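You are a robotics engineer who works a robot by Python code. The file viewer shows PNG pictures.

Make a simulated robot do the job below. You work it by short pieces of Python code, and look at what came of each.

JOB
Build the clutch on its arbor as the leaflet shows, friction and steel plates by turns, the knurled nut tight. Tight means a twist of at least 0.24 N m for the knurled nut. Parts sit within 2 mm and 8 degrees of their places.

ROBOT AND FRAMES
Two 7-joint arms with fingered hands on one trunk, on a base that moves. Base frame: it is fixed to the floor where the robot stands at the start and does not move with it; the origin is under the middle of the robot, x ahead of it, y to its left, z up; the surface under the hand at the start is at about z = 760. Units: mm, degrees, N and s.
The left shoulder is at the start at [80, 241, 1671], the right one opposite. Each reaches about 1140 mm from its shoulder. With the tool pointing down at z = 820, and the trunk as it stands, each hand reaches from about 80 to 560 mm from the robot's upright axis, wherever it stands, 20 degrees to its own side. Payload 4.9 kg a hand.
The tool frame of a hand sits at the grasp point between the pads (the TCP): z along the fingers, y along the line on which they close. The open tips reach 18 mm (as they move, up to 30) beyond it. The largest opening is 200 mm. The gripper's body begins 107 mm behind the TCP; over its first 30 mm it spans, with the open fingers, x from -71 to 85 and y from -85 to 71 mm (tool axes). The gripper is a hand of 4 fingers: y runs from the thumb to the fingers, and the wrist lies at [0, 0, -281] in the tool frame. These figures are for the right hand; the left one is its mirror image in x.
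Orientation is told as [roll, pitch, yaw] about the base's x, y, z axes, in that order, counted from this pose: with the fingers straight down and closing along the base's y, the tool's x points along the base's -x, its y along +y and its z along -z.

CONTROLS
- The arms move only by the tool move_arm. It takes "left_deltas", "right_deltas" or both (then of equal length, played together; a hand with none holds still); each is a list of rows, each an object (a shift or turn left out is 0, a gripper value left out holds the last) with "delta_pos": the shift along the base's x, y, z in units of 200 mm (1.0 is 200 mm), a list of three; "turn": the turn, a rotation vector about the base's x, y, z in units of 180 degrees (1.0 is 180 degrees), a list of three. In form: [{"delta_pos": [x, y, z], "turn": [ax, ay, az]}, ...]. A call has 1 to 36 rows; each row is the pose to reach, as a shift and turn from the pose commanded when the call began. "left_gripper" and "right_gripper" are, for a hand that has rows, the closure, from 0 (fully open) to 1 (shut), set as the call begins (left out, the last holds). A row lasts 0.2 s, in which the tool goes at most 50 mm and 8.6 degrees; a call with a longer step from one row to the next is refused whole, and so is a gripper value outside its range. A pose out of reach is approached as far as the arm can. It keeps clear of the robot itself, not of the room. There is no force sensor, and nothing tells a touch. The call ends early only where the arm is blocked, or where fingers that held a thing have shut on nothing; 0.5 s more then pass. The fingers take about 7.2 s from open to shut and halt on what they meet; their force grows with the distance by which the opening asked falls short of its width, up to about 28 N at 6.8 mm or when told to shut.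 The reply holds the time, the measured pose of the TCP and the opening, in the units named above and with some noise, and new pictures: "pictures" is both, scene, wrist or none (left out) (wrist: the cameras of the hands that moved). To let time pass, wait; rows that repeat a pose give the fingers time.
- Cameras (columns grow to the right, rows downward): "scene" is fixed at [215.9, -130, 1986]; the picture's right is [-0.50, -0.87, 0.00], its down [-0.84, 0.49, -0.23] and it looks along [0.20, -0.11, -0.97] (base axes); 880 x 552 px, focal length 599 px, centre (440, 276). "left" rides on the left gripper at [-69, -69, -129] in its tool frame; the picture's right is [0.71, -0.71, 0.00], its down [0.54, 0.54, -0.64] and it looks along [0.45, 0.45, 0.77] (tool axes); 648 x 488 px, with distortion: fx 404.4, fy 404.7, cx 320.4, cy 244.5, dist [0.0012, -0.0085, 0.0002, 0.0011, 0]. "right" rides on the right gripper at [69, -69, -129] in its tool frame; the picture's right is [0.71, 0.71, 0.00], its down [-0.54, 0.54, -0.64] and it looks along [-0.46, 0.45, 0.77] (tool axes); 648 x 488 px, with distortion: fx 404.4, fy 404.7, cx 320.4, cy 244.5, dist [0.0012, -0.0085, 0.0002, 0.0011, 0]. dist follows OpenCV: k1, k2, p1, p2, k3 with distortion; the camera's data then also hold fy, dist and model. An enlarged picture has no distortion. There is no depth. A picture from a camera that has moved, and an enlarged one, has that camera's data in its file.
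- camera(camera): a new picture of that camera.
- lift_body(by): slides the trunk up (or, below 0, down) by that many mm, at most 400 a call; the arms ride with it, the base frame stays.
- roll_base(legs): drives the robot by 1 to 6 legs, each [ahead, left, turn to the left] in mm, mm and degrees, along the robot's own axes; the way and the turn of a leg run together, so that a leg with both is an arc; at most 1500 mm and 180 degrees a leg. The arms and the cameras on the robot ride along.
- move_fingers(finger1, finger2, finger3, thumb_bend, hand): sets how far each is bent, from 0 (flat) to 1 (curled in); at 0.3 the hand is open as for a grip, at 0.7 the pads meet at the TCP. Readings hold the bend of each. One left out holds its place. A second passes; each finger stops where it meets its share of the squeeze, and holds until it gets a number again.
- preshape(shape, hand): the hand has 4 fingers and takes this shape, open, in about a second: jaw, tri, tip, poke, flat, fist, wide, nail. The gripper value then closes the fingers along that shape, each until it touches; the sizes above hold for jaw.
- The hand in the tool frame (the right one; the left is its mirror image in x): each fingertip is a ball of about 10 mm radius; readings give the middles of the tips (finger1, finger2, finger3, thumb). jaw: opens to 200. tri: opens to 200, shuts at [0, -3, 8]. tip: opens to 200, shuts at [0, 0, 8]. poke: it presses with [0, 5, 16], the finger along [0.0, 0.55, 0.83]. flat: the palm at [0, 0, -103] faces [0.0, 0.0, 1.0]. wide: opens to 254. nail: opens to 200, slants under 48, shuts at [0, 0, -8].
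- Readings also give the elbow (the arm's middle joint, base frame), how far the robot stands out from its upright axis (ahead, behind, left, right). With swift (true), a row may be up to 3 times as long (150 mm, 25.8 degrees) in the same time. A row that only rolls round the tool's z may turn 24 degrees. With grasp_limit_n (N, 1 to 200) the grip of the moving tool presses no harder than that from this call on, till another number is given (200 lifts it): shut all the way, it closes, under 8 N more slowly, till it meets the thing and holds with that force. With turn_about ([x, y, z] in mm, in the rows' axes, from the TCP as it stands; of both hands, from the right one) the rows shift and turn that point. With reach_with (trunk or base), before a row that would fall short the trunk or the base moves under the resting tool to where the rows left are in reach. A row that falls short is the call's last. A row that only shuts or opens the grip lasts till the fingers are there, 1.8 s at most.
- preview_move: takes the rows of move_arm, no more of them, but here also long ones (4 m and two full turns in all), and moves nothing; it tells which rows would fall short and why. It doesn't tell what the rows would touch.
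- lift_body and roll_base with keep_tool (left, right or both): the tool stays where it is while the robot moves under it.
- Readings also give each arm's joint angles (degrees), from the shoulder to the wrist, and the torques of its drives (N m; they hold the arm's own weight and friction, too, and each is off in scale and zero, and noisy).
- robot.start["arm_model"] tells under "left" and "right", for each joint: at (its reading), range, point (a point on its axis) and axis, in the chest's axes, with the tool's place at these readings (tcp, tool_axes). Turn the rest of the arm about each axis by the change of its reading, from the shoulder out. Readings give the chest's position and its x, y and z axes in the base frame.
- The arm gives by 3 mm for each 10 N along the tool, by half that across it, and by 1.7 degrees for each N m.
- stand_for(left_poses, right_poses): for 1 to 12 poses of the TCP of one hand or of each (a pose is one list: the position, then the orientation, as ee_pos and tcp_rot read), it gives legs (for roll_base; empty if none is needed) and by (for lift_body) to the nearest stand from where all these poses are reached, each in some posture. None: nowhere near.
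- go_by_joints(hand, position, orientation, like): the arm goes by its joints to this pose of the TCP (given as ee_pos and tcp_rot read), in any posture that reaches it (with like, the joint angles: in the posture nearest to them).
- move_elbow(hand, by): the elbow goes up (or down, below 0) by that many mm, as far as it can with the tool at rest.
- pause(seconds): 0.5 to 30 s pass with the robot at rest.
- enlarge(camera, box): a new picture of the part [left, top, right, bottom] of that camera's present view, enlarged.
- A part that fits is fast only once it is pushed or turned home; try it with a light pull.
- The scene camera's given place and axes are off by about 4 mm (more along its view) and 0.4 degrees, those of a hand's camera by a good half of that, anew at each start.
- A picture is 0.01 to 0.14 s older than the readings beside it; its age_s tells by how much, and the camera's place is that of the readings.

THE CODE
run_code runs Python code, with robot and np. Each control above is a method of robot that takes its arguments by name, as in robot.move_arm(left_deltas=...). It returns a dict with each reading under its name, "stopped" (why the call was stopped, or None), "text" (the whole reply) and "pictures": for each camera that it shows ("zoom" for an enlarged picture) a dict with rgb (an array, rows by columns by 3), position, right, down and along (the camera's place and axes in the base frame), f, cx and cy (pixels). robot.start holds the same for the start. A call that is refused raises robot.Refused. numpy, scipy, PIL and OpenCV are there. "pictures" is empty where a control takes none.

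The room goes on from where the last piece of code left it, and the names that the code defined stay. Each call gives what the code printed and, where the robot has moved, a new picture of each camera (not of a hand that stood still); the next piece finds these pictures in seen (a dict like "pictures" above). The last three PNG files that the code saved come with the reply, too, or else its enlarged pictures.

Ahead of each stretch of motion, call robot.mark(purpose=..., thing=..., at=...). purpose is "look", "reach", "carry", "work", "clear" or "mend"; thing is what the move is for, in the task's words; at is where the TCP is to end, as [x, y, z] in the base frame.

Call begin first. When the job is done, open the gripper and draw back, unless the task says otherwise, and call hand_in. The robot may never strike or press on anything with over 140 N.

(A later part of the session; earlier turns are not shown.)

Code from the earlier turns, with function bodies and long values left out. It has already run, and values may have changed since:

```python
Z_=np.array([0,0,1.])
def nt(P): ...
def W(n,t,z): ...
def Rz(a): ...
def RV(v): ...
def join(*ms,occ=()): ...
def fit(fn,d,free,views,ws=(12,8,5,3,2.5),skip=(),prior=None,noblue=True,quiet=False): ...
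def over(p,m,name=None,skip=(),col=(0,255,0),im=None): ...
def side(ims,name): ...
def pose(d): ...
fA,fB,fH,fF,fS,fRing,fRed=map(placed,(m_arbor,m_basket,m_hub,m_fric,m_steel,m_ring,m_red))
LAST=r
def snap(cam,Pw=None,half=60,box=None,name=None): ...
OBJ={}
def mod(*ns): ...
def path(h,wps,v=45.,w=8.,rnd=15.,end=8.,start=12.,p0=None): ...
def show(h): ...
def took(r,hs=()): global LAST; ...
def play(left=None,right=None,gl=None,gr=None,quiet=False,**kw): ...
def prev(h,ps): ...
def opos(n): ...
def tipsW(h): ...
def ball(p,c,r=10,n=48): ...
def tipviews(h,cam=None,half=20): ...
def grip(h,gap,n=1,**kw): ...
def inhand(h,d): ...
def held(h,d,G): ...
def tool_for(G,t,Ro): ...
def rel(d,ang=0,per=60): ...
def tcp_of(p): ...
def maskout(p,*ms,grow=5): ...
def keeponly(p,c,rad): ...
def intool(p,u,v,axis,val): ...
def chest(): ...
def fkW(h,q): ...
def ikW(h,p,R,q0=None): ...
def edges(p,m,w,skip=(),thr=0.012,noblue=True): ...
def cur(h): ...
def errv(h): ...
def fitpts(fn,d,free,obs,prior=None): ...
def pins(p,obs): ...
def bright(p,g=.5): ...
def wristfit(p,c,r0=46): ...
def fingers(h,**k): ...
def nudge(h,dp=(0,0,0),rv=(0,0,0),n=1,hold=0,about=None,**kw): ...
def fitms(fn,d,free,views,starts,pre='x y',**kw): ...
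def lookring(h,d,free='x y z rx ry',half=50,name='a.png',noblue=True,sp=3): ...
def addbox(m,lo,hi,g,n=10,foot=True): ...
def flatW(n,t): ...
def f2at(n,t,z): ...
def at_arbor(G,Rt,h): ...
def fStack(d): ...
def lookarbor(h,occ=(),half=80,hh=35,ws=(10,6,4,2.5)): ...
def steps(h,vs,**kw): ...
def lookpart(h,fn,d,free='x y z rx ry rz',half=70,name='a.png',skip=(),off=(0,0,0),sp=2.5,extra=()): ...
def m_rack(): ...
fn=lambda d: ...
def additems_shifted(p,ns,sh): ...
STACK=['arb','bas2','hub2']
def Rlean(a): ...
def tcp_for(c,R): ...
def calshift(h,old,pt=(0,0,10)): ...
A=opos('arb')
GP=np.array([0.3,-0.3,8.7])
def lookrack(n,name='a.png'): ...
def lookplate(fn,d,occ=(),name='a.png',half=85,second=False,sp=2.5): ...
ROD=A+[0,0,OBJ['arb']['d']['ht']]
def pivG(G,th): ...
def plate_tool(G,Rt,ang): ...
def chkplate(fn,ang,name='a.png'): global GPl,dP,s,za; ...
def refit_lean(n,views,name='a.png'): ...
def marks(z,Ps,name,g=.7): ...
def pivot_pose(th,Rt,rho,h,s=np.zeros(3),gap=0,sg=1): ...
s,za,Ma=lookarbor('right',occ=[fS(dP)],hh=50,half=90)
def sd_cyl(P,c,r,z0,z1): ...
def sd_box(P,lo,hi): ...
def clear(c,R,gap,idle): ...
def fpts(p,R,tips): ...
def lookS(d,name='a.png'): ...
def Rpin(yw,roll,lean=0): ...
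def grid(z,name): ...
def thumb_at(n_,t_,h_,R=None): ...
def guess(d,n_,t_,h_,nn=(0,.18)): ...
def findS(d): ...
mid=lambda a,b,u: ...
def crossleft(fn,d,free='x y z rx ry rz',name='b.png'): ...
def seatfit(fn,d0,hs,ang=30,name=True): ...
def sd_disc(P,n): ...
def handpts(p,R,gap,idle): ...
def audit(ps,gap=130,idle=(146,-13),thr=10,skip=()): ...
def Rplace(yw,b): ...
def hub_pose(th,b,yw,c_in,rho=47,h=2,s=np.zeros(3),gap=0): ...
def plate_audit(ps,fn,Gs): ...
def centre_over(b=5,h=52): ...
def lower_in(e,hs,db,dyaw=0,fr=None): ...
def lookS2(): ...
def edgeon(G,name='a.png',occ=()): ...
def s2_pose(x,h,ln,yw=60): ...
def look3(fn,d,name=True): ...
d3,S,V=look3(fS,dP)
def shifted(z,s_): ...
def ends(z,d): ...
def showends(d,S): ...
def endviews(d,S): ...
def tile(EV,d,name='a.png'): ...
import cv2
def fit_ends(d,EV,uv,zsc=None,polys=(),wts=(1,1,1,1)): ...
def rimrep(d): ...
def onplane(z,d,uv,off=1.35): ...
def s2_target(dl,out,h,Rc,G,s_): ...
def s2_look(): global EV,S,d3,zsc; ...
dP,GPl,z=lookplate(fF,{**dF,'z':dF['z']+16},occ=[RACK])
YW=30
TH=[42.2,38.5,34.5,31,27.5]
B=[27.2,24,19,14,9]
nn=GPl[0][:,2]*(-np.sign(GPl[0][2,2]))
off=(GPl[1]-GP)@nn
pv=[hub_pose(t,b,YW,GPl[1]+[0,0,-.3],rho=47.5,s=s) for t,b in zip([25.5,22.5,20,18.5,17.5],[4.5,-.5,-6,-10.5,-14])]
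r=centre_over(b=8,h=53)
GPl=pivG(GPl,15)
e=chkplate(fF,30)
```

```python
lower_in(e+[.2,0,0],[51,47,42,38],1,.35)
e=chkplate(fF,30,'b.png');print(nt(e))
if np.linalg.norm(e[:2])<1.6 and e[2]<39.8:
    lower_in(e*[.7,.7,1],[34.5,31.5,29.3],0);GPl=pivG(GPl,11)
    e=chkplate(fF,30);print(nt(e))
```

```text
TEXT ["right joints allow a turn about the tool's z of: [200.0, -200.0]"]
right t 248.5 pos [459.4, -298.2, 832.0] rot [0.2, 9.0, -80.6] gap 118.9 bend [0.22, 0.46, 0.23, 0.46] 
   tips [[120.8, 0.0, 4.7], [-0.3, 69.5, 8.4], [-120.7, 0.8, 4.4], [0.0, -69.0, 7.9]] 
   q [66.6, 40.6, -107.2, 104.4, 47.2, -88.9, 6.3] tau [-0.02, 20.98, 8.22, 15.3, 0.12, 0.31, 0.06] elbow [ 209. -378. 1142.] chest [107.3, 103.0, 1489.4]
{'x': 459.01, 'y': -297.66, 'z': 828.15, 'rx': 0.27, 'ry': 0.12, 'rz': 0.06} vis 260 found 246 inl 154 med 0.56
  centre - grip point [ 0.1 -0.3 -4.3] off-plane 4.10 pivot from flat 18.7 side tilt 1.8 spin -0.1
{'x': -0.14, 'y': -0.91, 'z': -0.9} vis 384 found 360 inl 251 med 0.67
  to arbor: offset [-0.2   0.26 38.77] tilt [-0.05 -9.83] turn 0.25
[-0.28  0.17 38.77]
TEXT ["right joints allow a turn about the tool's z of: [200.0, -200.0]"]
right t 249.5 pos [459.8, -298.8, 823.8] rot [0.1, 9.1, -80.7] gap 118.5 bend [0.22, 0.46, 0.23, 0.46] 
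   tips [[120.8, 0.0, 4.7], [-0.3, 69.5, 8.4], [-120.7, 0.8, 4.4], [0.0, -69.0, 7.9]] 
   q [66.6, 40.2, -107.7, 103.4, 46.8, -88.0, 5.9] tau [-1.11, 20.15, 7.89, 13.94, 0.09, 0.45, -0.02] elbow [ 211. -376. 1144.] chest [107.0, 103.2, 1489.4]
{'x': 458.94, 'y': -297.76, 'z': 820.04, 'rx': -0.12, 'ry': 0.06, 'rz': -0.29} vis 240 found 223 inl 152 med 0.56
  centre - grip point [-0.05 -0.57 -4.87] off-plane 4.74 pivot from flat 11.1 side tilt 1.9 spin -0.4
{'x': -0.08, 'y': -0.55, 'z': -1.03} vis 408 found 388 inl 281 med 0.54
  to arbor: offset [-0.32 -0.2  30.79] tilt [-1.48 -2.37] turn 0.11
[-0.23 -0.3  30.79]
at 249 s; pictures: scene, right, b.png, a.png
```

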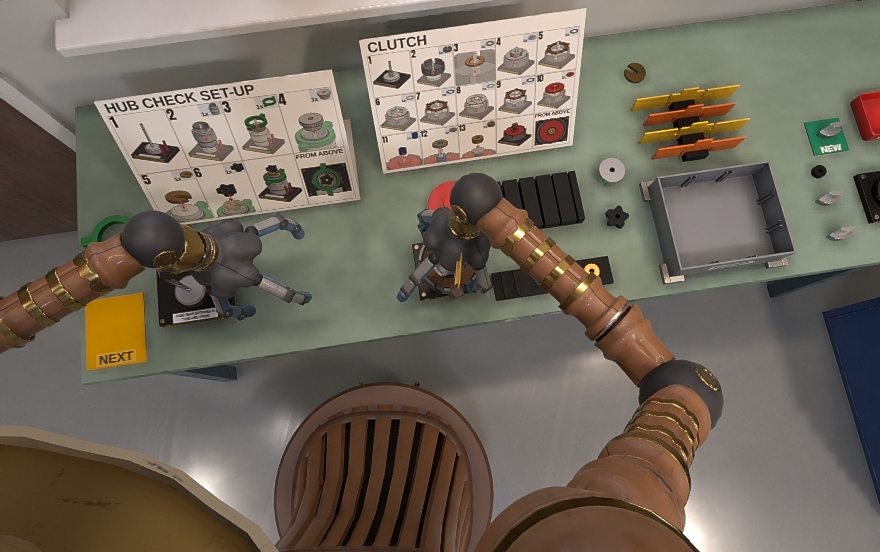

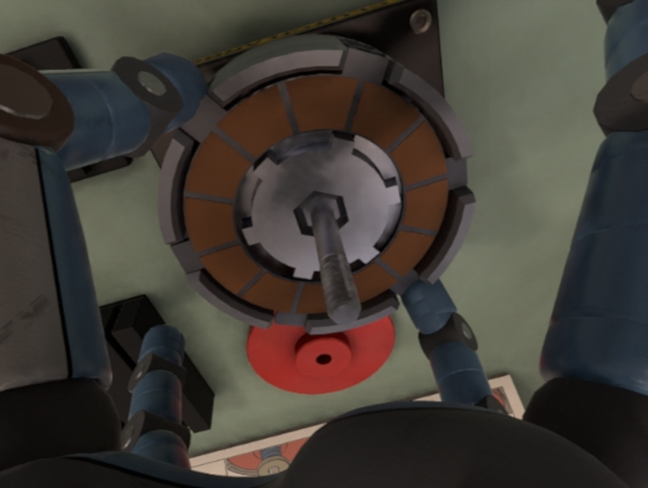

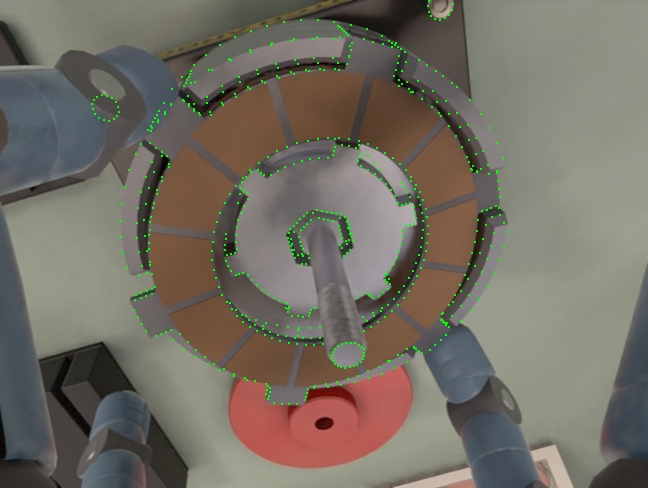

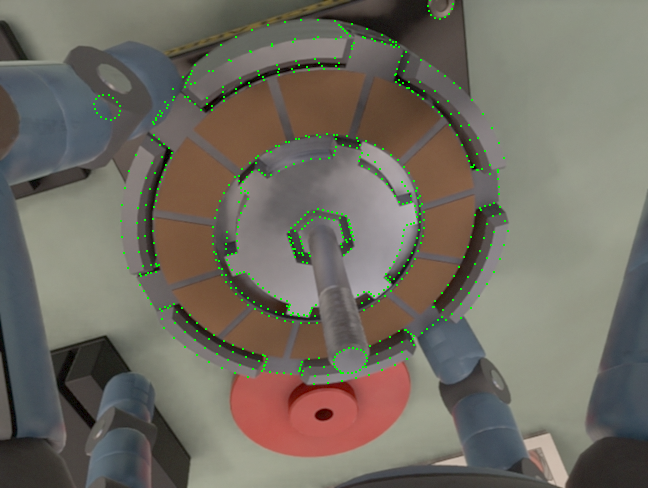

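```python
p0,R0_=cur('right')
robot.mark(purpose='clear',thing='friction plate',at=[float(p0[0]),float(p0[1]),925.])
grip('right',134,n=1,grasp_limit_n=8)
o=seatfit(fF,dP,(27.5,29.5))
ok=abs(o[0]['rx'])+abs(o[0]['ry'])<1
if ok:
    OBJ['f3']={'fn':fF,'d':{**OBJ['f1']['d'],'z':A[2]+27.5}}
    p0,R0_=cur('right');RR=Rpin(30,0,0)
    robot.mark(purpose='reach',thing='pressure plate',at=[float(x) for x in np.r_[opos('red')[:2],788]])
    ps=path('right',[(p0+[0,0,45],R0_),(np.r_[p0[:2],915],RR),(W(590,-122,925),RR)],v=35,rnd=15)
    r=play(right=ps)
    took(robot.preshape(shape='jaw',hand='right'),['right'])
```

```text
TEXT ["right joints allow a turn about the tool's z of: [200.0, -200.0]"]
right t 251.0 pos [460.1, -298.6, 823.6] rot [0.2, 9.1, -80.7] gap 134.5 bend [0.0, 0.43, 0.0, 0.43] 
   tips [[145.0, 0.1, -11.6], [-0.1, 76.5, 7.4], [-142.3, -0.2, -9.8], [-0.4, -76.9, 8.0]] 
   q [66.7, 40.2, -107.7, 103.4, 46.7, -87.9, 5.8] tau [-0.14, 20.85, 7.79, 14.38, 0.18, 0.22, 0.0] elbow [ 211. -376. 1144.] chest [107.2, 103.2, 1489.4]
{'x': -0.06, 'y': -0.53, 'z': -0.37} vis 398 found 361 inl 259 med 0.54
{'x': 458.83, 'y': -297.48, 'z': 818.18, 'rx': 0.15, 'ry': -0.0, 'a': 8.86} vis 228 found 213 inl 169 med 0.41
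  to arbor: offset [-0.46  0.07 28.27] tilt [-0.   -0.15] turn 0.23
{'x': 0.24, 'y': -0.34, 'z': -0.45} vis 395 found 367 inl 290 med 0.39
{'x': 460.32, 'y': -296.34, 'z': 817.69, 'rx': 0.07, 'ry': -0.0, 'a': 8.94} vis 158 found 156 inl 141 med 0.25
  to arbor: offset [ 0.73  1.01 27.86] tilt [-0.   -0.07] turn 0.32
TEXT ["right joints allow a turn about the tool's z of: [190.0, -210.0]"]
right t 252.8 pos [505.9, -328.7, 924.8] rot [-0.2, 0.1, -81.3] gap 134.5 bend [0.0, 0.43, 0.0, 0.43] 
   tips [[146.2, 0.1, -12.5], [-0.1, 76.5, 7.4], [-146.4, 0.3, -13.0], [-0.4, -76.9, 8.0]] 
   q [56.9, 45.8, -97.5, 109.6, 46.0, -98.4, 13.6] tau [0.64, 25.68, 8.98, 13.48, -0.35, 0.27, 0.01] elbow [ 271. -384. 1178.] chest [108.9, 103.2, 1489.9]
   rows 7 miss [-0.07 -0.54 -1.42] [0.21 0.23 0.14]
right t 253.7 pos [505.7, -328.8, 924.5] rot [-0.1, 0.1, -81.3] gap 198.6 bend [0.29, 0.3, 0.3, 0.31] 
   tips [[110.6, -0.1, 8.7], [-0.3, 108.3, 7.9], [-109.7, 0.3, 8.1], [0.6, -110.2, 8.8]] 
   q [57.0, 45.8, -97.7, 109.7, 45.9, -98.3, 13.6] tau [-0.27, 25.82, 9.23, 13.11, -0.27, 0.14, 0.02] elbow [ 266. -385. 1175.] chest [108.8, 103.1, 1489.9]
at 254 s; pictures: scene, right, a.png, b.png
```

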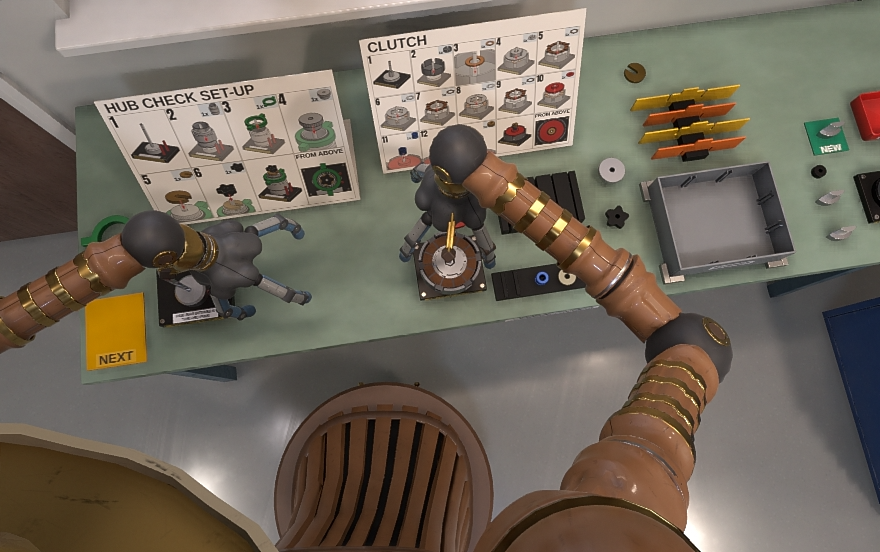

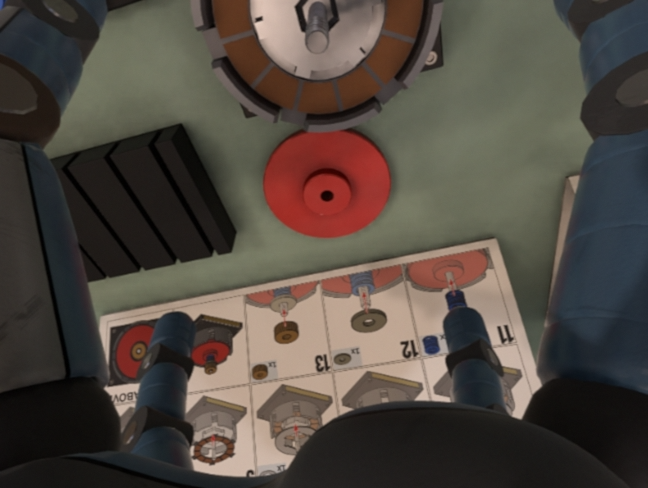

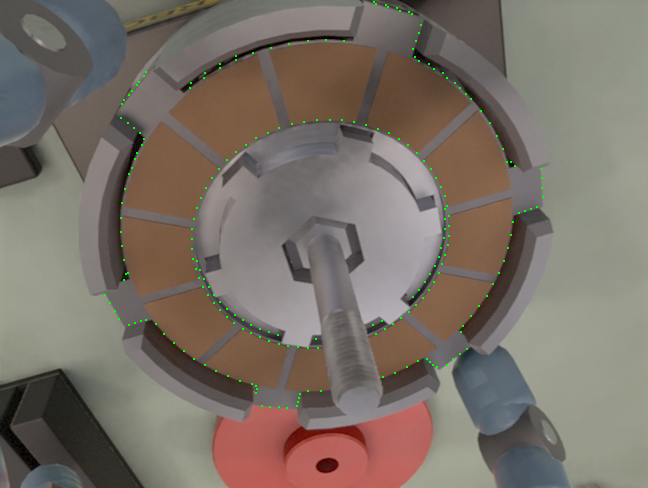

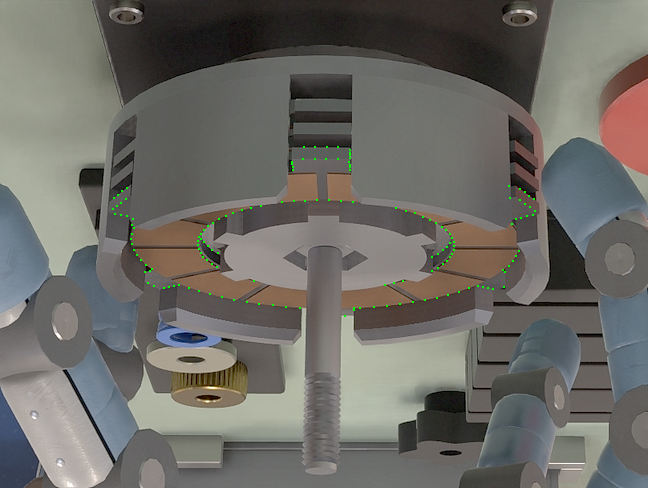

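```python
for n in ('spr','wa','nut'): print(n,OBJ[n]['d'],nt(opos(n)))
z=snap('right',box=[90,235,545,440]);bright(z,.7).rotate(180).save('c.png')
V=[]
for h in ('right','left'):
    s_,_,_=lookarbor(h,occ=[mod('f3')],half=80,hh=30);z=shifted(snap(h,opos('red')+[0,0,10],58),s_);V.append(z)
dR=fit(fRed,OBJ['red']['d'],'x y z',V,ws=(10,6,4));dR=fit(fRed,dR,'x y z ro hf h rb ri',V,ws=(8,5,3,2.5));print(nt(pose(dR)[1]))
for z,n in zip(V,'ab'): over(z,join(fRed(dR),occ=z['_occ']),n+'.png',im=bright(z,.7))
```

```text
spr {'x': 340.409307278082, 'y': -449.5591745836193, 'z': 788.8087944067173, 'ro': 12.233477402064839, 'ri': 7.133358210671644, 'h': 20, '_in': 276} [ 480.72 -294.78  788.81]
wa {'x': 317.6735122593936, 'y': -497.0698749562899, 'z': 781.2666332327998, 'ro': 18.105180960630463, 'ri': 5.503565334006975, 'h': 3, '_in': 300} [ 476.84 -347.3   781.27]
nut {'x': 301.4222063113384, 'y': -547.1937748617854, 'z': 782.0719509670897, 'ro': 15.96083974621876, 'ri': 5.408956854700295, 'h': 12, '_in': 225} [ 479.95 -399.9   782.07]
{'x': -0.47, 'y': -0.94, 'z': -2.23} vis 235 found 219 inl 166 med 0.46
{'x': 0.3, 'y': -0.28, 'z': -0.39} vis 400 found 379 inl 313 med 0.37
{'x': 575.75, 'y': -373.69, 'z': 758.87} vis 396 found 385 inl 281 med 0.56
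{'x': 575.8, 'y': -373.74, 'z': 760.52, 'ro': 52.27, 'hf': 8.88, 'h': 18.98, 'rb': 19.16, 'ri': 5.45} vis 397 found 387 inl 299 med 0.44
[ 672.35 -138.46  760.52]
at 254 s; pictures: c.png, a.png, b.png
```

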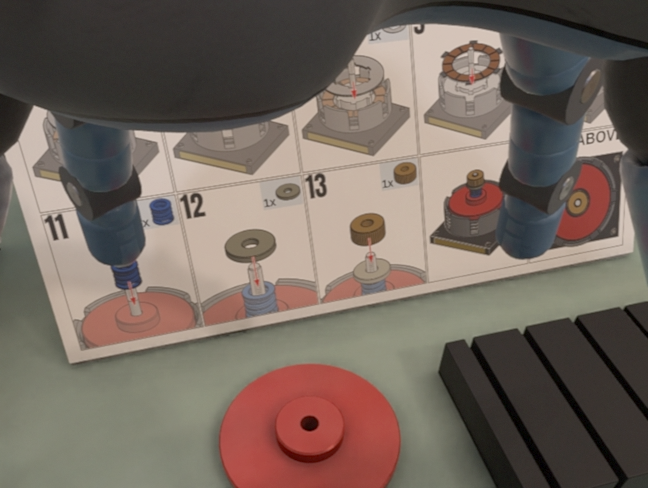

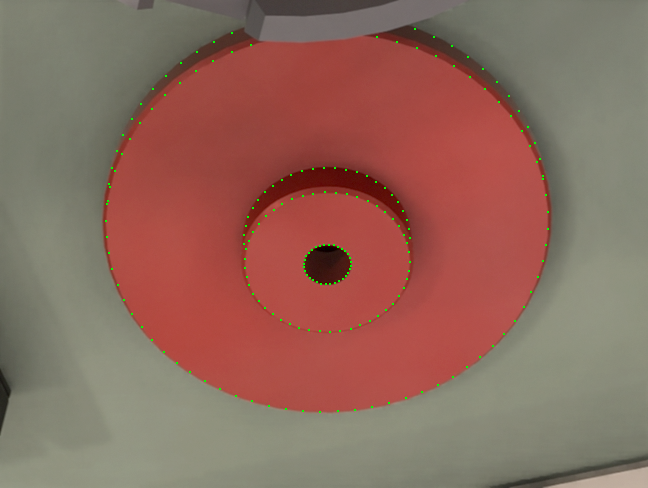

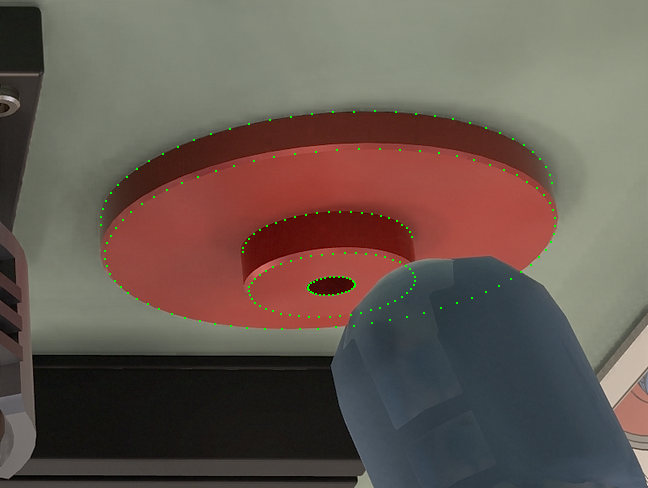

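```python
OBJ['red']['d']=dR
_hp=handpts
def handpts(p,R,gap,idle):
    if idle is not None: return _hp(p,R,gap,idle)
    a=_hp(p,R,gap,(146,-13));b=_hp(p,R@Rz(-90),gap,(146,-13));return {'f':a['f'],'th':a['th'],'+x':b['f'],'-x':b['th']}
ctop=opos('red')+[0,0,dR['h']];pg=tcp_for(ctop+[0,0,.9],RR)
ps=path('right',[(np.r_[pg[:2],880],RR),(pg+[0,0,9],RR)],v=7,rnd=25,start=7,end=4);print(len(ps))
for i in range(0,len(ps),3): audit([ps[i]],max(52,205-5.5*i),None)
prev('right',ps)
r=play(right=ps,gr=50,grasp_limit_n=200)
def lookred(d,free='x y z',name='a.png'):
    z=snap('right',pose(d)[1]+[0,0,12],70);z['_occ']=[mod(*STACK)]
    d=fitms(fRed,{'rx':0,'ry':0,**d},free,[z],[{}]);p,R=cur('right');Ro,t=pose(d)
    print('  boss top - GP (tool)',(t+Ro[:,2]*d['h']-p)@R-GP,'axis in hand',np.degrees(Ro[:,2]@R)[:2])
    if name: over(z,join(fRed(d),*[ball(z,c) for c in tipsW('right')],occ=z['_occ']),name,im=bright(z,.6))
    return d,t+Ro[:,2]*d['h']-p-R@GP
dR1,e=lookred(dR)
zl=snap('left',ctop,45);bright(zl,.6).save('b.png')
```

```text
25
0 [ 595.43 -123.78  911.56] {}
0 [ 613.76 -127.28  901.97] {}
0 [ 632.08 -130.78  892.38] {}
0 [ 650.37 -134.27  882.7 ] {}
0 [ 666.83 -137.41  870.36] {'f leaf': 7.2}
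0 [ 672.14 -138.42  850.44] {'f leaf': 4.5}
0 [ 672.35 -138.46  829.47] {'f leaf': 7.0}
0 [ 672.35 -138.46  808.49] {}
0 [ 672.35 -138.46  789.4 ] {'f red': 7.9, 'th red': 7.9, '+x red': 7.9, '-x red': 7.9}
preview 25 every row is in reach
right fingertips at the last pose, as now bent (base frame): [[560.0, -263.0, 791.0], [684.0, -357.0, 792.0], [593.0, -482.0, 792.0], [468.0, -389.0, 790.0]]
TEXT ["right joints allow a turn about the tool's z of: [190.0, -190.0]"]
right t 259.2 pos [576.1, -371.6, 798.4] rot [0.0, 0.0, -81.6] gap 48.5 bend [0.6, 0.6, 0.6, 0.6] 
   tips [[35.1, 0.6, 8.0], [0.1, 33.5, 8.1], [-33.9, 0.1, 7.9], [0.6, -34.7, 9.3]] 
   q [45.1, 43.8, -93.6, 82.8, 44.1, -82.2, 4.2] tau [-0.21, 32.01, 8.7, 13.15, -0.4, 0.11, 0.04] elbow [ 315. -338. 1165.] chest [107.6, 103.7, 1488.9]
   rows 25 miss [0.92 0.47 0.86] [-0.05 -0.01 -0.36]
{'x': 575.89, 'y': -374.66, 'z': 760.49} vis 193 found 177 inl 121 med 0.45
  boss top - GP (tool) [-1.24 -1.02 10.8 ] axis in hand [-0.05  0.  ]
at 259 s; pictures: scene, right, a.png, b.png
```

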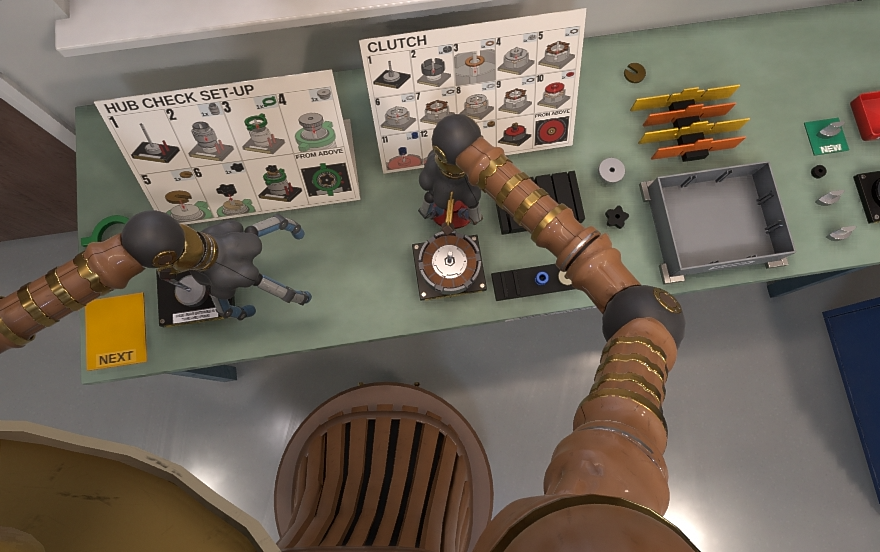

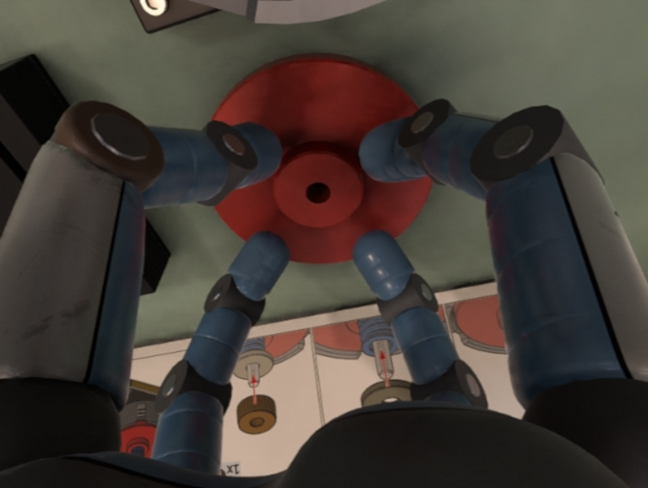

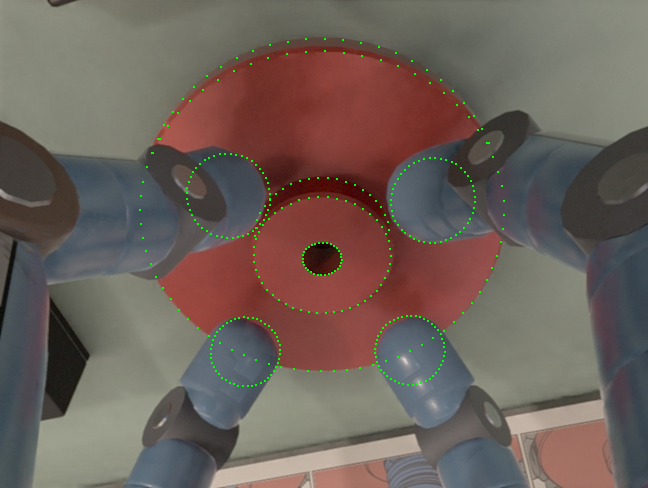

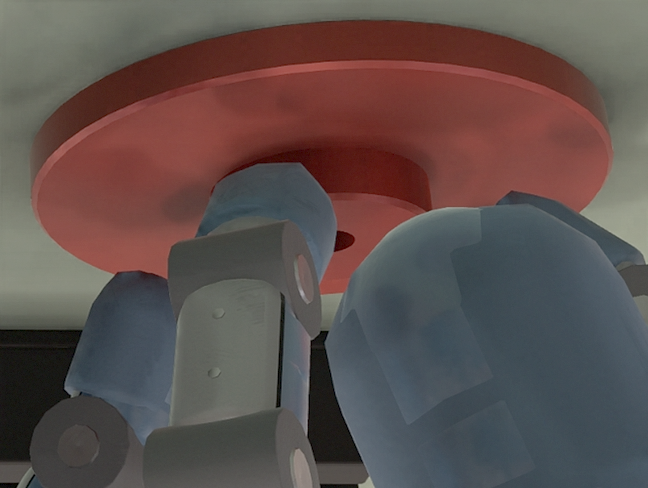

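```python
e2=e+[0,0,.6]
steps('right',[e2*[1,1,.35],e2*[1,1,.75],e2])
dR1,e=lookred(dR1)
zl=snap('left',ctop,45);bright(zl,.6).save('b.png')
```

```text
TEXT ["right joints allow a turn about the tool's z of: [190.0, -190.0]"]
right t 260.1 pos [576.2, -374.3, 788.3] rot [0.0, -0.1, -81.6] gap 48.9 bend [0.6, 0.6, 0.6, 0.6] 
   tips [[35.1, 0.6, 8.0], [0.1, 33.5, 8.1], [-33.9, 0.1, 7.9], [0.4, -34.8, 8.0]] 
   q [44.8, 43.4, -93.6, 81.5, 43.7, -81.2, 3.6] tau [-0.41, 31.14, 8.58, 12.24, -0.21, 0.17, 0.01] elbow [ 314. -333. 1164.] chest [107.6, 103.8, 1489.0]
{'x': 574.42, 'y': -374.03, 'z': 761.76} vis 192 found 172 inl 133 med 0.49
  boss top - GP (tool) [-0.11 -1.04  0.97] axis in hand [-0.09  0.  ]
at 260 s; pictures: scene, right, a.png, b.png
```

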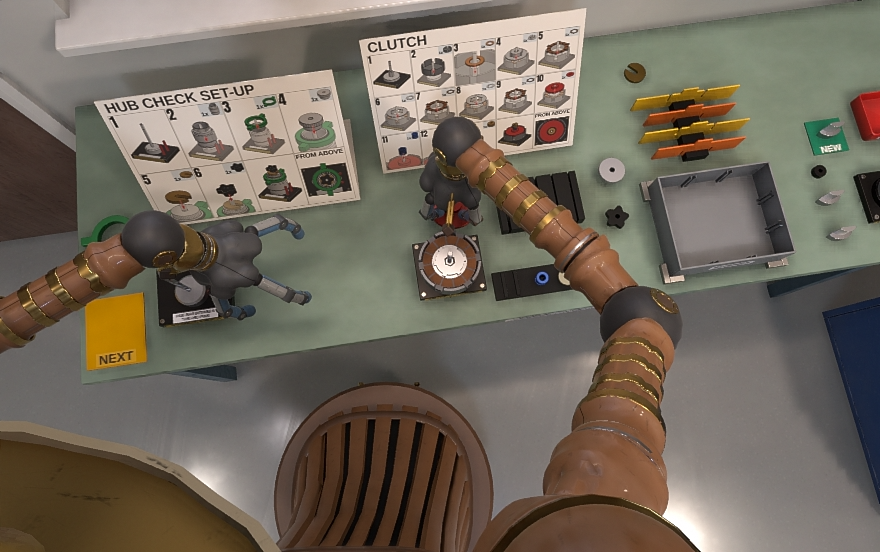

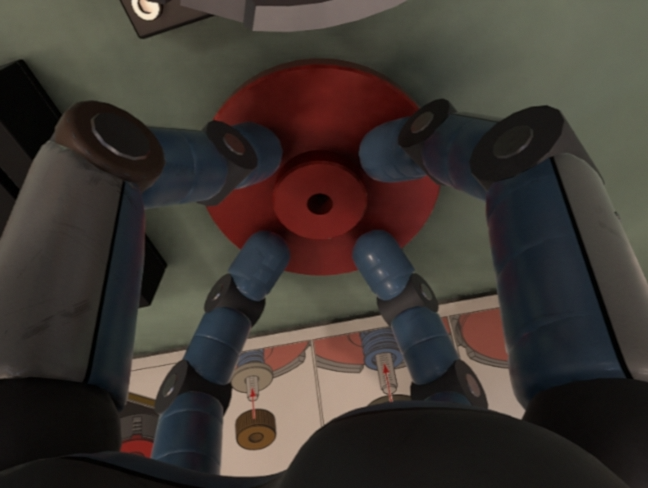

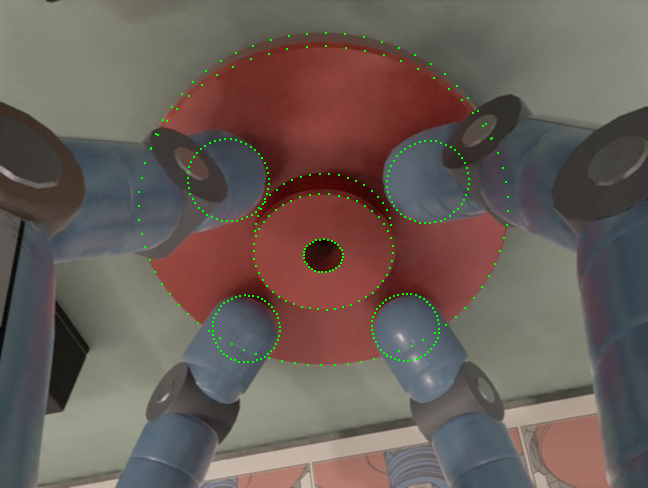

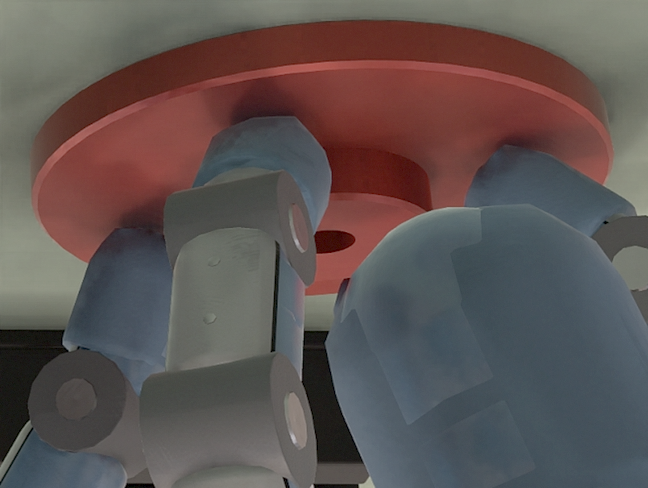

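```python
sh=e*[.8,.8,0]+[0,0,-.3]
steps('right',[sh]*6,right_gripper=1-24/200)
dR1,e=lookred(dR1,name='b.png')
robot.mark(purpose='carry',thing='pressure plate',at=[float(x) for x in A+[0,0,58]])
steps('right',[[0,0,2.5],[0,0,7]])
dR2=max([fitms(fRed,{**dR1,'z':dR1['z']+k},'x y z rx ry',[snap('right',pose(dR1)[1]+[0,0,15],70)],[{}]) for k in (0,3.5,7)],key=lambda d:d['_in'])
dR2,e=lookred(dR2,'x y z rx ry')
zl=snap('left',ctop,45);bright(zl,.6).save('c.png')
```

```text
TEXT ["right joints allow a turn about the tool's z of: [190.0, -190.0]"]
right t 261.8 pos [575.9, -374.5, 792.2] rot [0.0, 0.0, -82.0] gap 38.9 bend [0.66, 0.68, 0.67, 0.63] 
   tips [[23.2, -0.9, 5.3], [1.1, 20.0, 4.0], [-21.6, 0.5, 5.9], [0.0, -20.7, 3.3]] 
   q [45.0, 43.5, -93.5, 81.7, 43.9, -81.5, 3.8] tau [-0.93, 27.85, 6.04, 9.39, -0.14, 0.16, -0.24] elbow [ 314. -337. 1165.] chest [107.5, 104.6, 1490.1]
{'x': 574.19, 'y': -375.8, 'z': 761.2} vis 183 found 151 inl 108 med 0.66
  boss top - GP (tool) [-0.19 -2.16  3.98] axis in hand [ 0.08 -0.04]
TEXT ["right joints allow a turn about the tool's z of: [190.0, -190.0]"]
right t 262.7 pos [575.7, -374.4, 795.5] rot [0.0, -0.1, -81.7] gap 38.4 bend [0.66, 0.68, 0.67, 0.63] 
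   tips [[23.1, -2.5, 4.9], [2.0, 19.9, 3.7], [-21.4, 2.4, 3.7], [0.0, -20.7, 3.3]] 
   q [45.4, 43.5, -93.6, 82.6, 43.8, -82.0, 3.8] tau [0.2, 32.03, 9.31, 13.84, -0.29, 0.12, -0.08] elbow [ 314. -337. 1163.] chest [107.4, 102.2, 1489.6]
{'x': 572.41, 'y': -374.06, 'z': 764.51, 'rx': -0.24, 'ry': -0.95} vis 179 found 150 inl 106 med 0.50
{'x': 572.02, 'y': -373.85, 'z': 765.09, 'rx': -0.2, 'ry': -0.73} vis 178 found 149 inl 104 med 0.42
{'x': 572.02, 'y': -373.87, 'z': 765.06, 'rx': -0.2, 'ry': -0.74} vis 179 found 145 inl 98 med 0.42
{'x': 571.97, 'y': -373.84, 'z': 765.18, 'rx': -0.23, 'ry': -0.65} vis 179 found 145 inl 98 med 0.45
  boss top - GP (tool) [ 0.49 -2.58  3.69] axis in hand [ 0.23 -0.48]
at 263 s; pictures: scene, right, b.png, a.png, c.png
```

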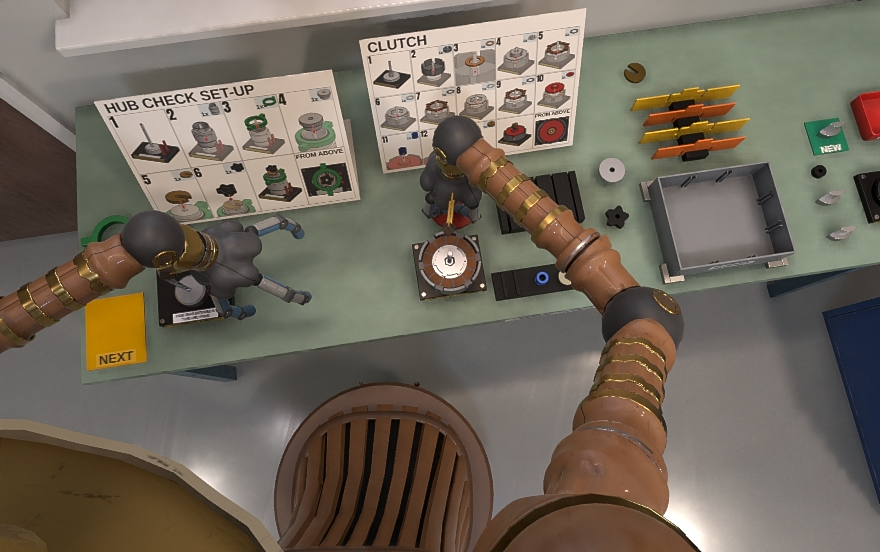

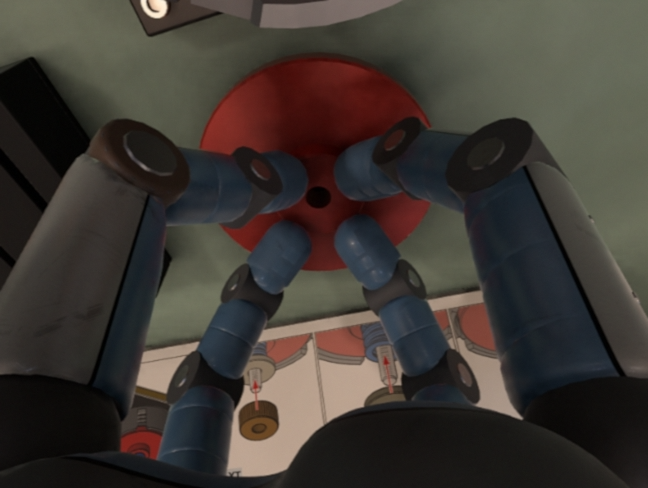

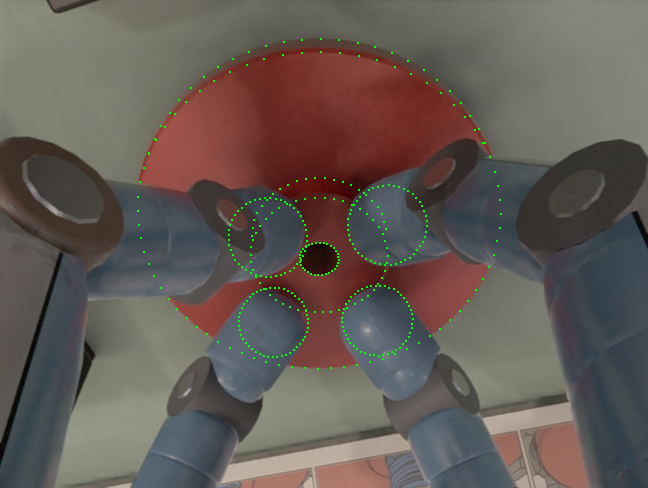

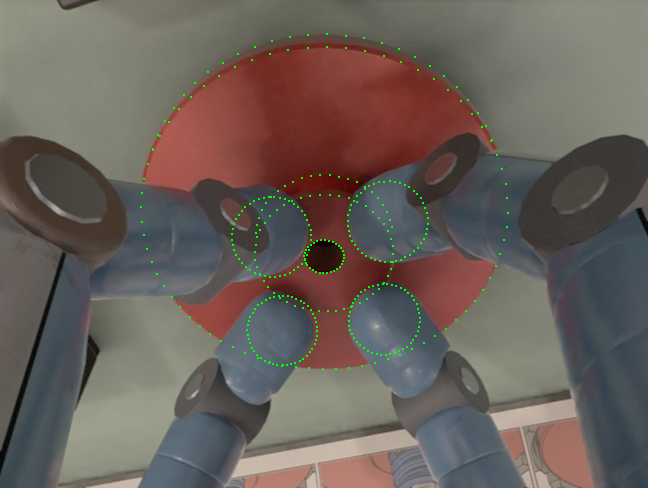

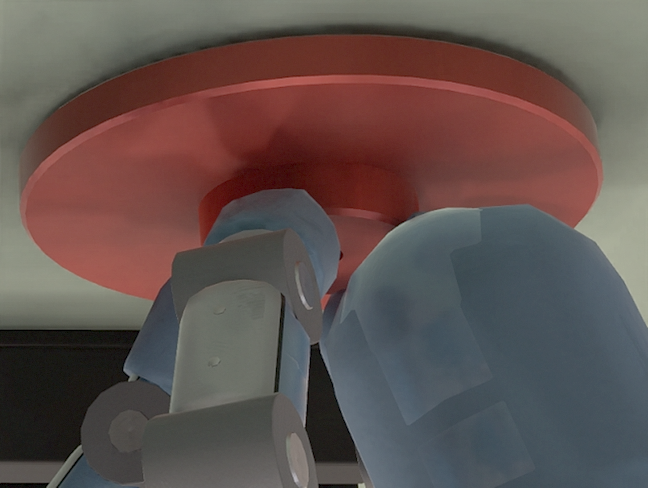

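```python
z0=snap('right',box=[220,110,420,260]);GR=inhand('right',dR2)
steps('right',[[0,0,k] for k in (.6,1.2,1.8,2.4,3.0)])
z1=snap('right',box=[220,110,420,260])
dR2,e=lookred(held('right',dR2,GR),'x y z rx ry',name=None)
side([bright(z0,.55),bright(z1,.55)],'a.png')
print(LAST['text'])
```

```text
TEXT ["right joints allow a turn about the tool's z of: [190.0, -190.0]"]
right t 264.0 pos [574.0, -373.5, 800.0] rot [0.0, -0.1, -81.7] gap 38.4 bend [0.66, 0.68, 0.67, 0.63] 
   tips [[23.1, -2.5, 4.9], [2.6, 20.1, 4.3], [-21.4, 2.4, 3.7], [0.0, -20.7, 3.3]] 
   q [45.5, 43.7, -93.5, 83.0, 43.8, -82.3, 3.9] tau [-0.59, 32.57, 9.49, 13.82, -0.28, 0.11, 0.02] elbow [ 315. -341. 1166.] chest [107.6, 102.1, 1489.7]
{'x': 571.17, 'y': -374.05, 'z': 768.04, 'rx': 0.05, 'ry': -0.01} vis 178 found 148 inl 98 med 0.46
  boss top - GP (tool) [ 0.56 -2.61  3.78] axis in hand [ 0.18 -0.5 ]
time_s: 264.0
left_ee_pos: [590.2, 11.8, 902.8]
left_tcp_rot: [14.3, 13.9, 116.0]
left_finger_gap: 147.4
left_shape: jaw
left_bend: [0.4, 0.4, 0.4, 0.41]
left_fingertips: [[-84.3, -0.5, 8.2], [0.0, 84.8, 8.4], [84.8, -0.1, 7.8], [-0.3, -84.4, 8.5]]
left_joint angles: [76.9, 55.5, -120.4, 122.0, 54.0, -68.9, -71.6]
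left_joint torques: [-2.27, 20.36, 8.83, 6.95, 0.04, 0.5, 0.1]
left_elbow: [563.7, 510.7, 1220.9]
right_ee_pos: [574.0, -373.5, 800.0]
right_tcp_rot: [0.0, -0.1, -81.7]
right_finger_gap: 38.4
right_shape: jaw
right_bend: [0.66, 0.68, 0.67, 0.63]
right_fingertips: [[23.1, -2.5, 4.9], [2.6, 20.1, 4.3], [-21.4, 2.4, 3.7], [0.0, -20.7, 3.3]]
right_joint angles: [45.5, 43.7, -93.5, 83.0, 43.8, -82.3, 3.9]
right_joint torques: [-0.59, 32.57, 9.49, 13.82, -0.28, 0.11, 0.02]
right_elbow: [169.3, -431.9, 1165.9]
right joints allow a turn about the tool's z of: [190.0, -190.0]
trunk travel left (down, up): [-509.0, 331.0]
robot x, y, heading: [101.8, 106.8, -30.1]
stands out: [721.0, 300.0, 669.0, 523.0]
chest position: [107.6, 102.1, 1489.7]
chest axes: [[0.866, -0.5, -0.0038], [0.5, 0.866, -0.0005], [0.0035, -0.0015, 1.0]]
at 264 s; pictures: scene, right, a.png
```

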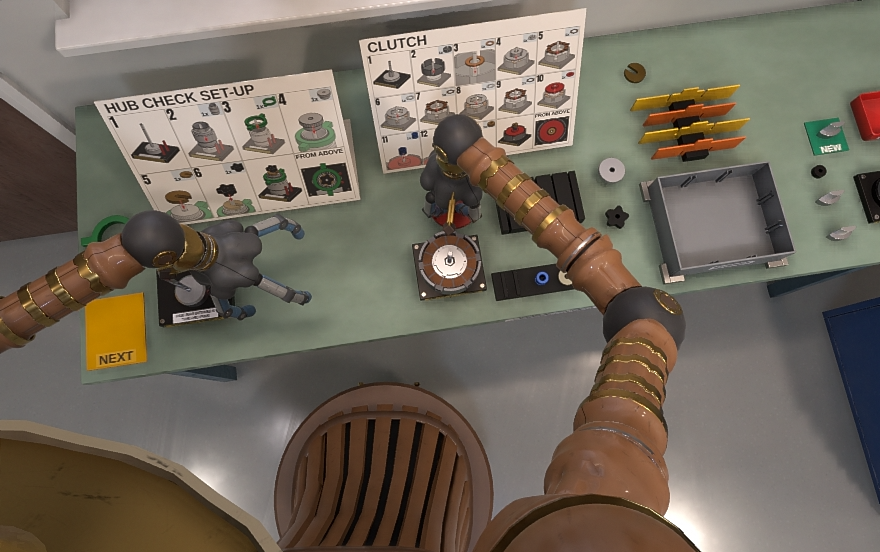

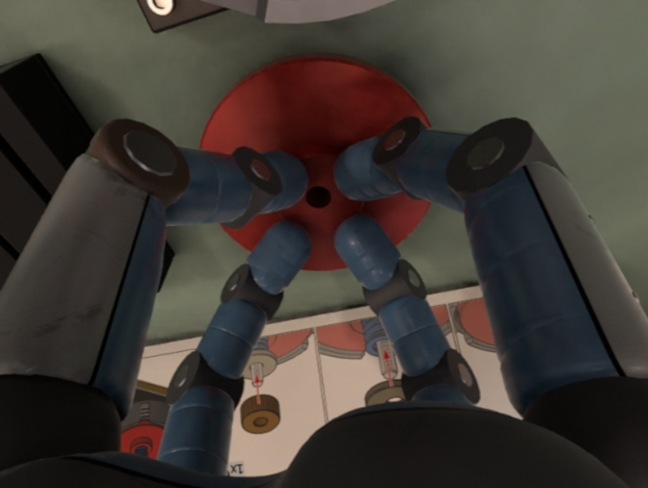

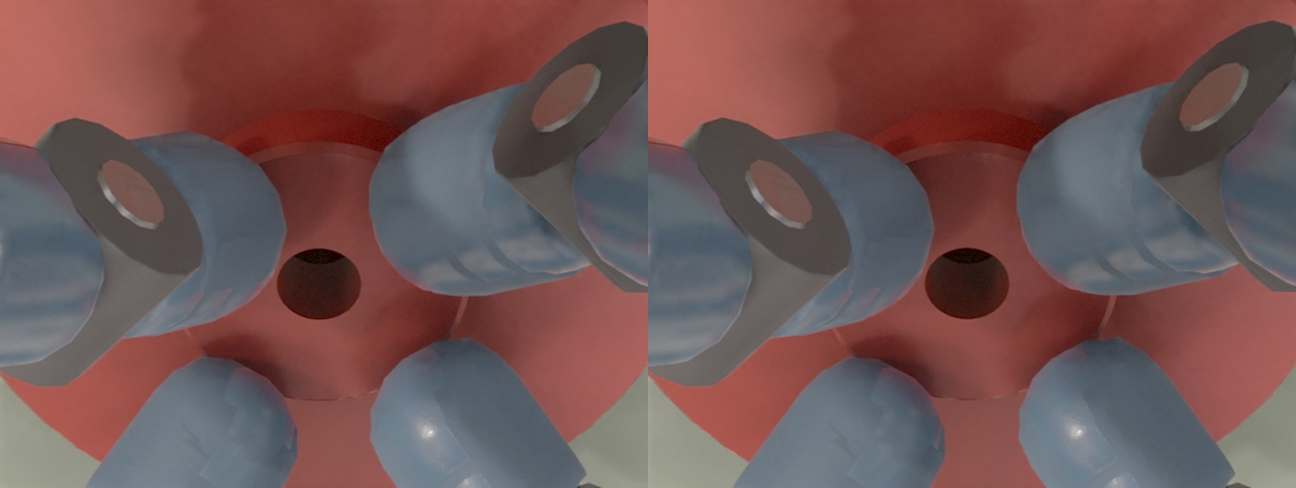

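```python
def reg(z0,z1,box):
    a,b=[cv2.GaussianBlur(np.asarray(z['rgb'],np.float32).mean(2)[box[1]:box[3],box[0]:box[2]],(0,0),1.2) for z in (z0,z1)]
    w=np.eye(2,3,dtype=np.float32);cc,w=cv2.findTransformECC(a,b,w,cv2.MOTION_TRANSLATION,(3,100,1e-6));return w[:,2],round(cc,3)
print('hole',reg(z0,z1,(285,235,372,330)),'root',reg(z0,z1,(270,95,370,165)),'thumb',reg(z0,z1,(60,130,200,270)),'f1',reg(z0,z1,(500,40,630,170)),'f2',reg(z0,z1,(360,340,520,480)),'f3',reg(z0,z1,(150,350,310,480)))
```

```text
hole (array([ 0.02, -0.61], dtype=float32), 1.0) root (array([ 1.73, -0.35], dtype=float32), 0.928) thumb (array([-0.19, -0.23], dtype=float32), 0.99) f1 (array([-0.32, -0.69], dtype=float32), 0.98) f2 (array([ 0.53, -0.42], dtype=float32), 0.998) f3 (array([-0.51,  0.06], dtype=float32), 0.999)
at 264 s; pictures: none, as the robot has not moved
```

```python
GR=inhand('right',dR2);p0,R0_=cur('right')
def level_tool(G,Rt): nz=(Rt@G[0])[:,2];nz=nz*np.sign(nz[2]);return RV(np.degrees(np.cross(nz,Z_)))@Rt
Rt=level_tool(GR,R0_);pa=at_arbor(GR,Rt,93.5)+[-.5,-.5,-.7]
ps=path('right',[(p0+[0,0,70],Rt),(np.r_[(p0*.85+pa*.15)[:2],pa[2]+13],Rt),(pa+[0,0,7],Rt),(pa,Rt)],v=32,rnd=12,start=8,end=5)
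print([np.round([np.linalg.norm((p+R@GR[1]-A)[:2]),(p+R@GR[1]-ROD)[2]],1).tolist() for p,R in ps]);prev('right',ps)
r=play(right=ps)
def rod_left(h0=50,h1=90):
    """the rod's n-offset in the left picture"""
    s_,z,M=lookarbor('left',occ=[mod('f3')],half=70,hh=50);return s_
def chkred(name=True):
    global dR2,GR,S
    dR2,_=lookred(held('right',dR2,GR),'x y z rx ry',name=None);GR=inhand('right',dR2)
    out=[];S=[];V=[]
    for h in ('right','left'):
        s_,z,M=lookarbor(h,occ=[fRed(dR2),mod('f3')],half=85 if h=='right' else 62,hh=30 if h=='right' else 58);S.append(s_)
        if h=='right': over(z,join(M,fRed(dR2)),'a.png',im=bright(z,.6));z=snap(h,pose(dR2)[1]+[0,0,12],70)
        V.append(shifted(z,s_))
    d={**dR2,'x':dR2['x']-S[0][0],'y':dR2['y']-S[0][1],'z':dR2['z']-S[0][2]};print('right only',nt(pose(d)[1]-A))
    dl=fitms(fRed,d,'x y z rx ry',V[1:],[{}]);print('left only',nt(pose(dl)[1]-A),'tilt',np.degrees(nt(pose(dl)[0][:,2])[:2]))
    d=fit(fRed,d,'x y z rx ry',V,ws=(8,5,3,2.5));print('both',nt(pose(d)[1]-A),'tilt',np.degrees(nt(pose(d)[0][:,2])[:2]))
    over(V[1],join(mod(*STACK),fRed(d)),'b.png',im=bright(V[1],.6));return pose(d)[1]-A
e=chkred()
```

```text
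[[135.7, -102.5], [135.6, -81.4], [135.4, -51.9], [128.4, -22.8], [118.3, 5.7], [92.3, 13.9], [62.2, 12.3], [35.1, 10.9], [15.1, 9.9], [2.7, 7.2], [0.7, 2.1]]
preview 11 every row is in reach
right fingertips at the last pose, as now bent (base frame): [[458.0, -276.0, 909.0], [482.0, -292.0, 910.0], [468.0, -319.0, 910.0], [442.0, -301.0, 910.0]]
TEXT ["right joints allow a turn about the tool's z of: [180.0, -230.0]"]
right t 266.5 pos [463.1, -298.7, 913.2] rot [-0.4, 0.3, -81.7] gap 38.4 bend [0.66, 0.68, 0.67, 0.63] 
   tips [[23.1, -2.5, 4.9], [2.6, 20.1, 4.3], [-21.4, 2.4, 3.7], [-0.2, -20.9, 4.7]] 
   q [63.1, 43.9, -104.6, 115.8, 43.0, -99.2, 16.8] tau [-0.14, 21.66, 8.72, 14.66, -0.33, 0.22, -0.02] elbow [ 233. -392. 1162.] chest [108.1, 102.3, 1490.1]
   rows 11 miss [ 0.91 -0.6  -0.7 ] [ 0.15 -0.06 -0.05]
{'x': 459.05, 'y': -297.57, 'z': 883.36, 'rx': -0.18, 'ry': -0.01} vis 167 found 140 inl 93 med 0.56
  boss top - GP (tool) [ 1.19 -3.29  2.81] axis in hand [ 0.36 -0.49]
{'x': -1.08, 'y': 0.33, 'z': -1.22} vis 108 found 106 inl 85 med 0.38
{'x': 0.06, 'y': -0.88, 'z': -0.62} vis 308 found 285 inl 222 med 0.47
right only [ 1.05 -0.54 94.3 ]
{'x': 461.02, 'y': -298.38, 'z': 883.48, 'rx': -0.51, 'ry': -0.6} vis 192 found 166 inl 148 med 0.36
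left only [ 2.06 -0.65 93.2 ] tilt [-0.75  0.1 ]
{'x': 460.95, 'y': -298.45, 'z': 883.45, 'rx': -0.48, 'ry': -0.56} vis 356 found 308 inl 247 med 0.44
both [ 2.01 -0.75 93.17] tilt [-0.7   0.08]
at 267 s; pictures: scene, right, a.png, b.png
```

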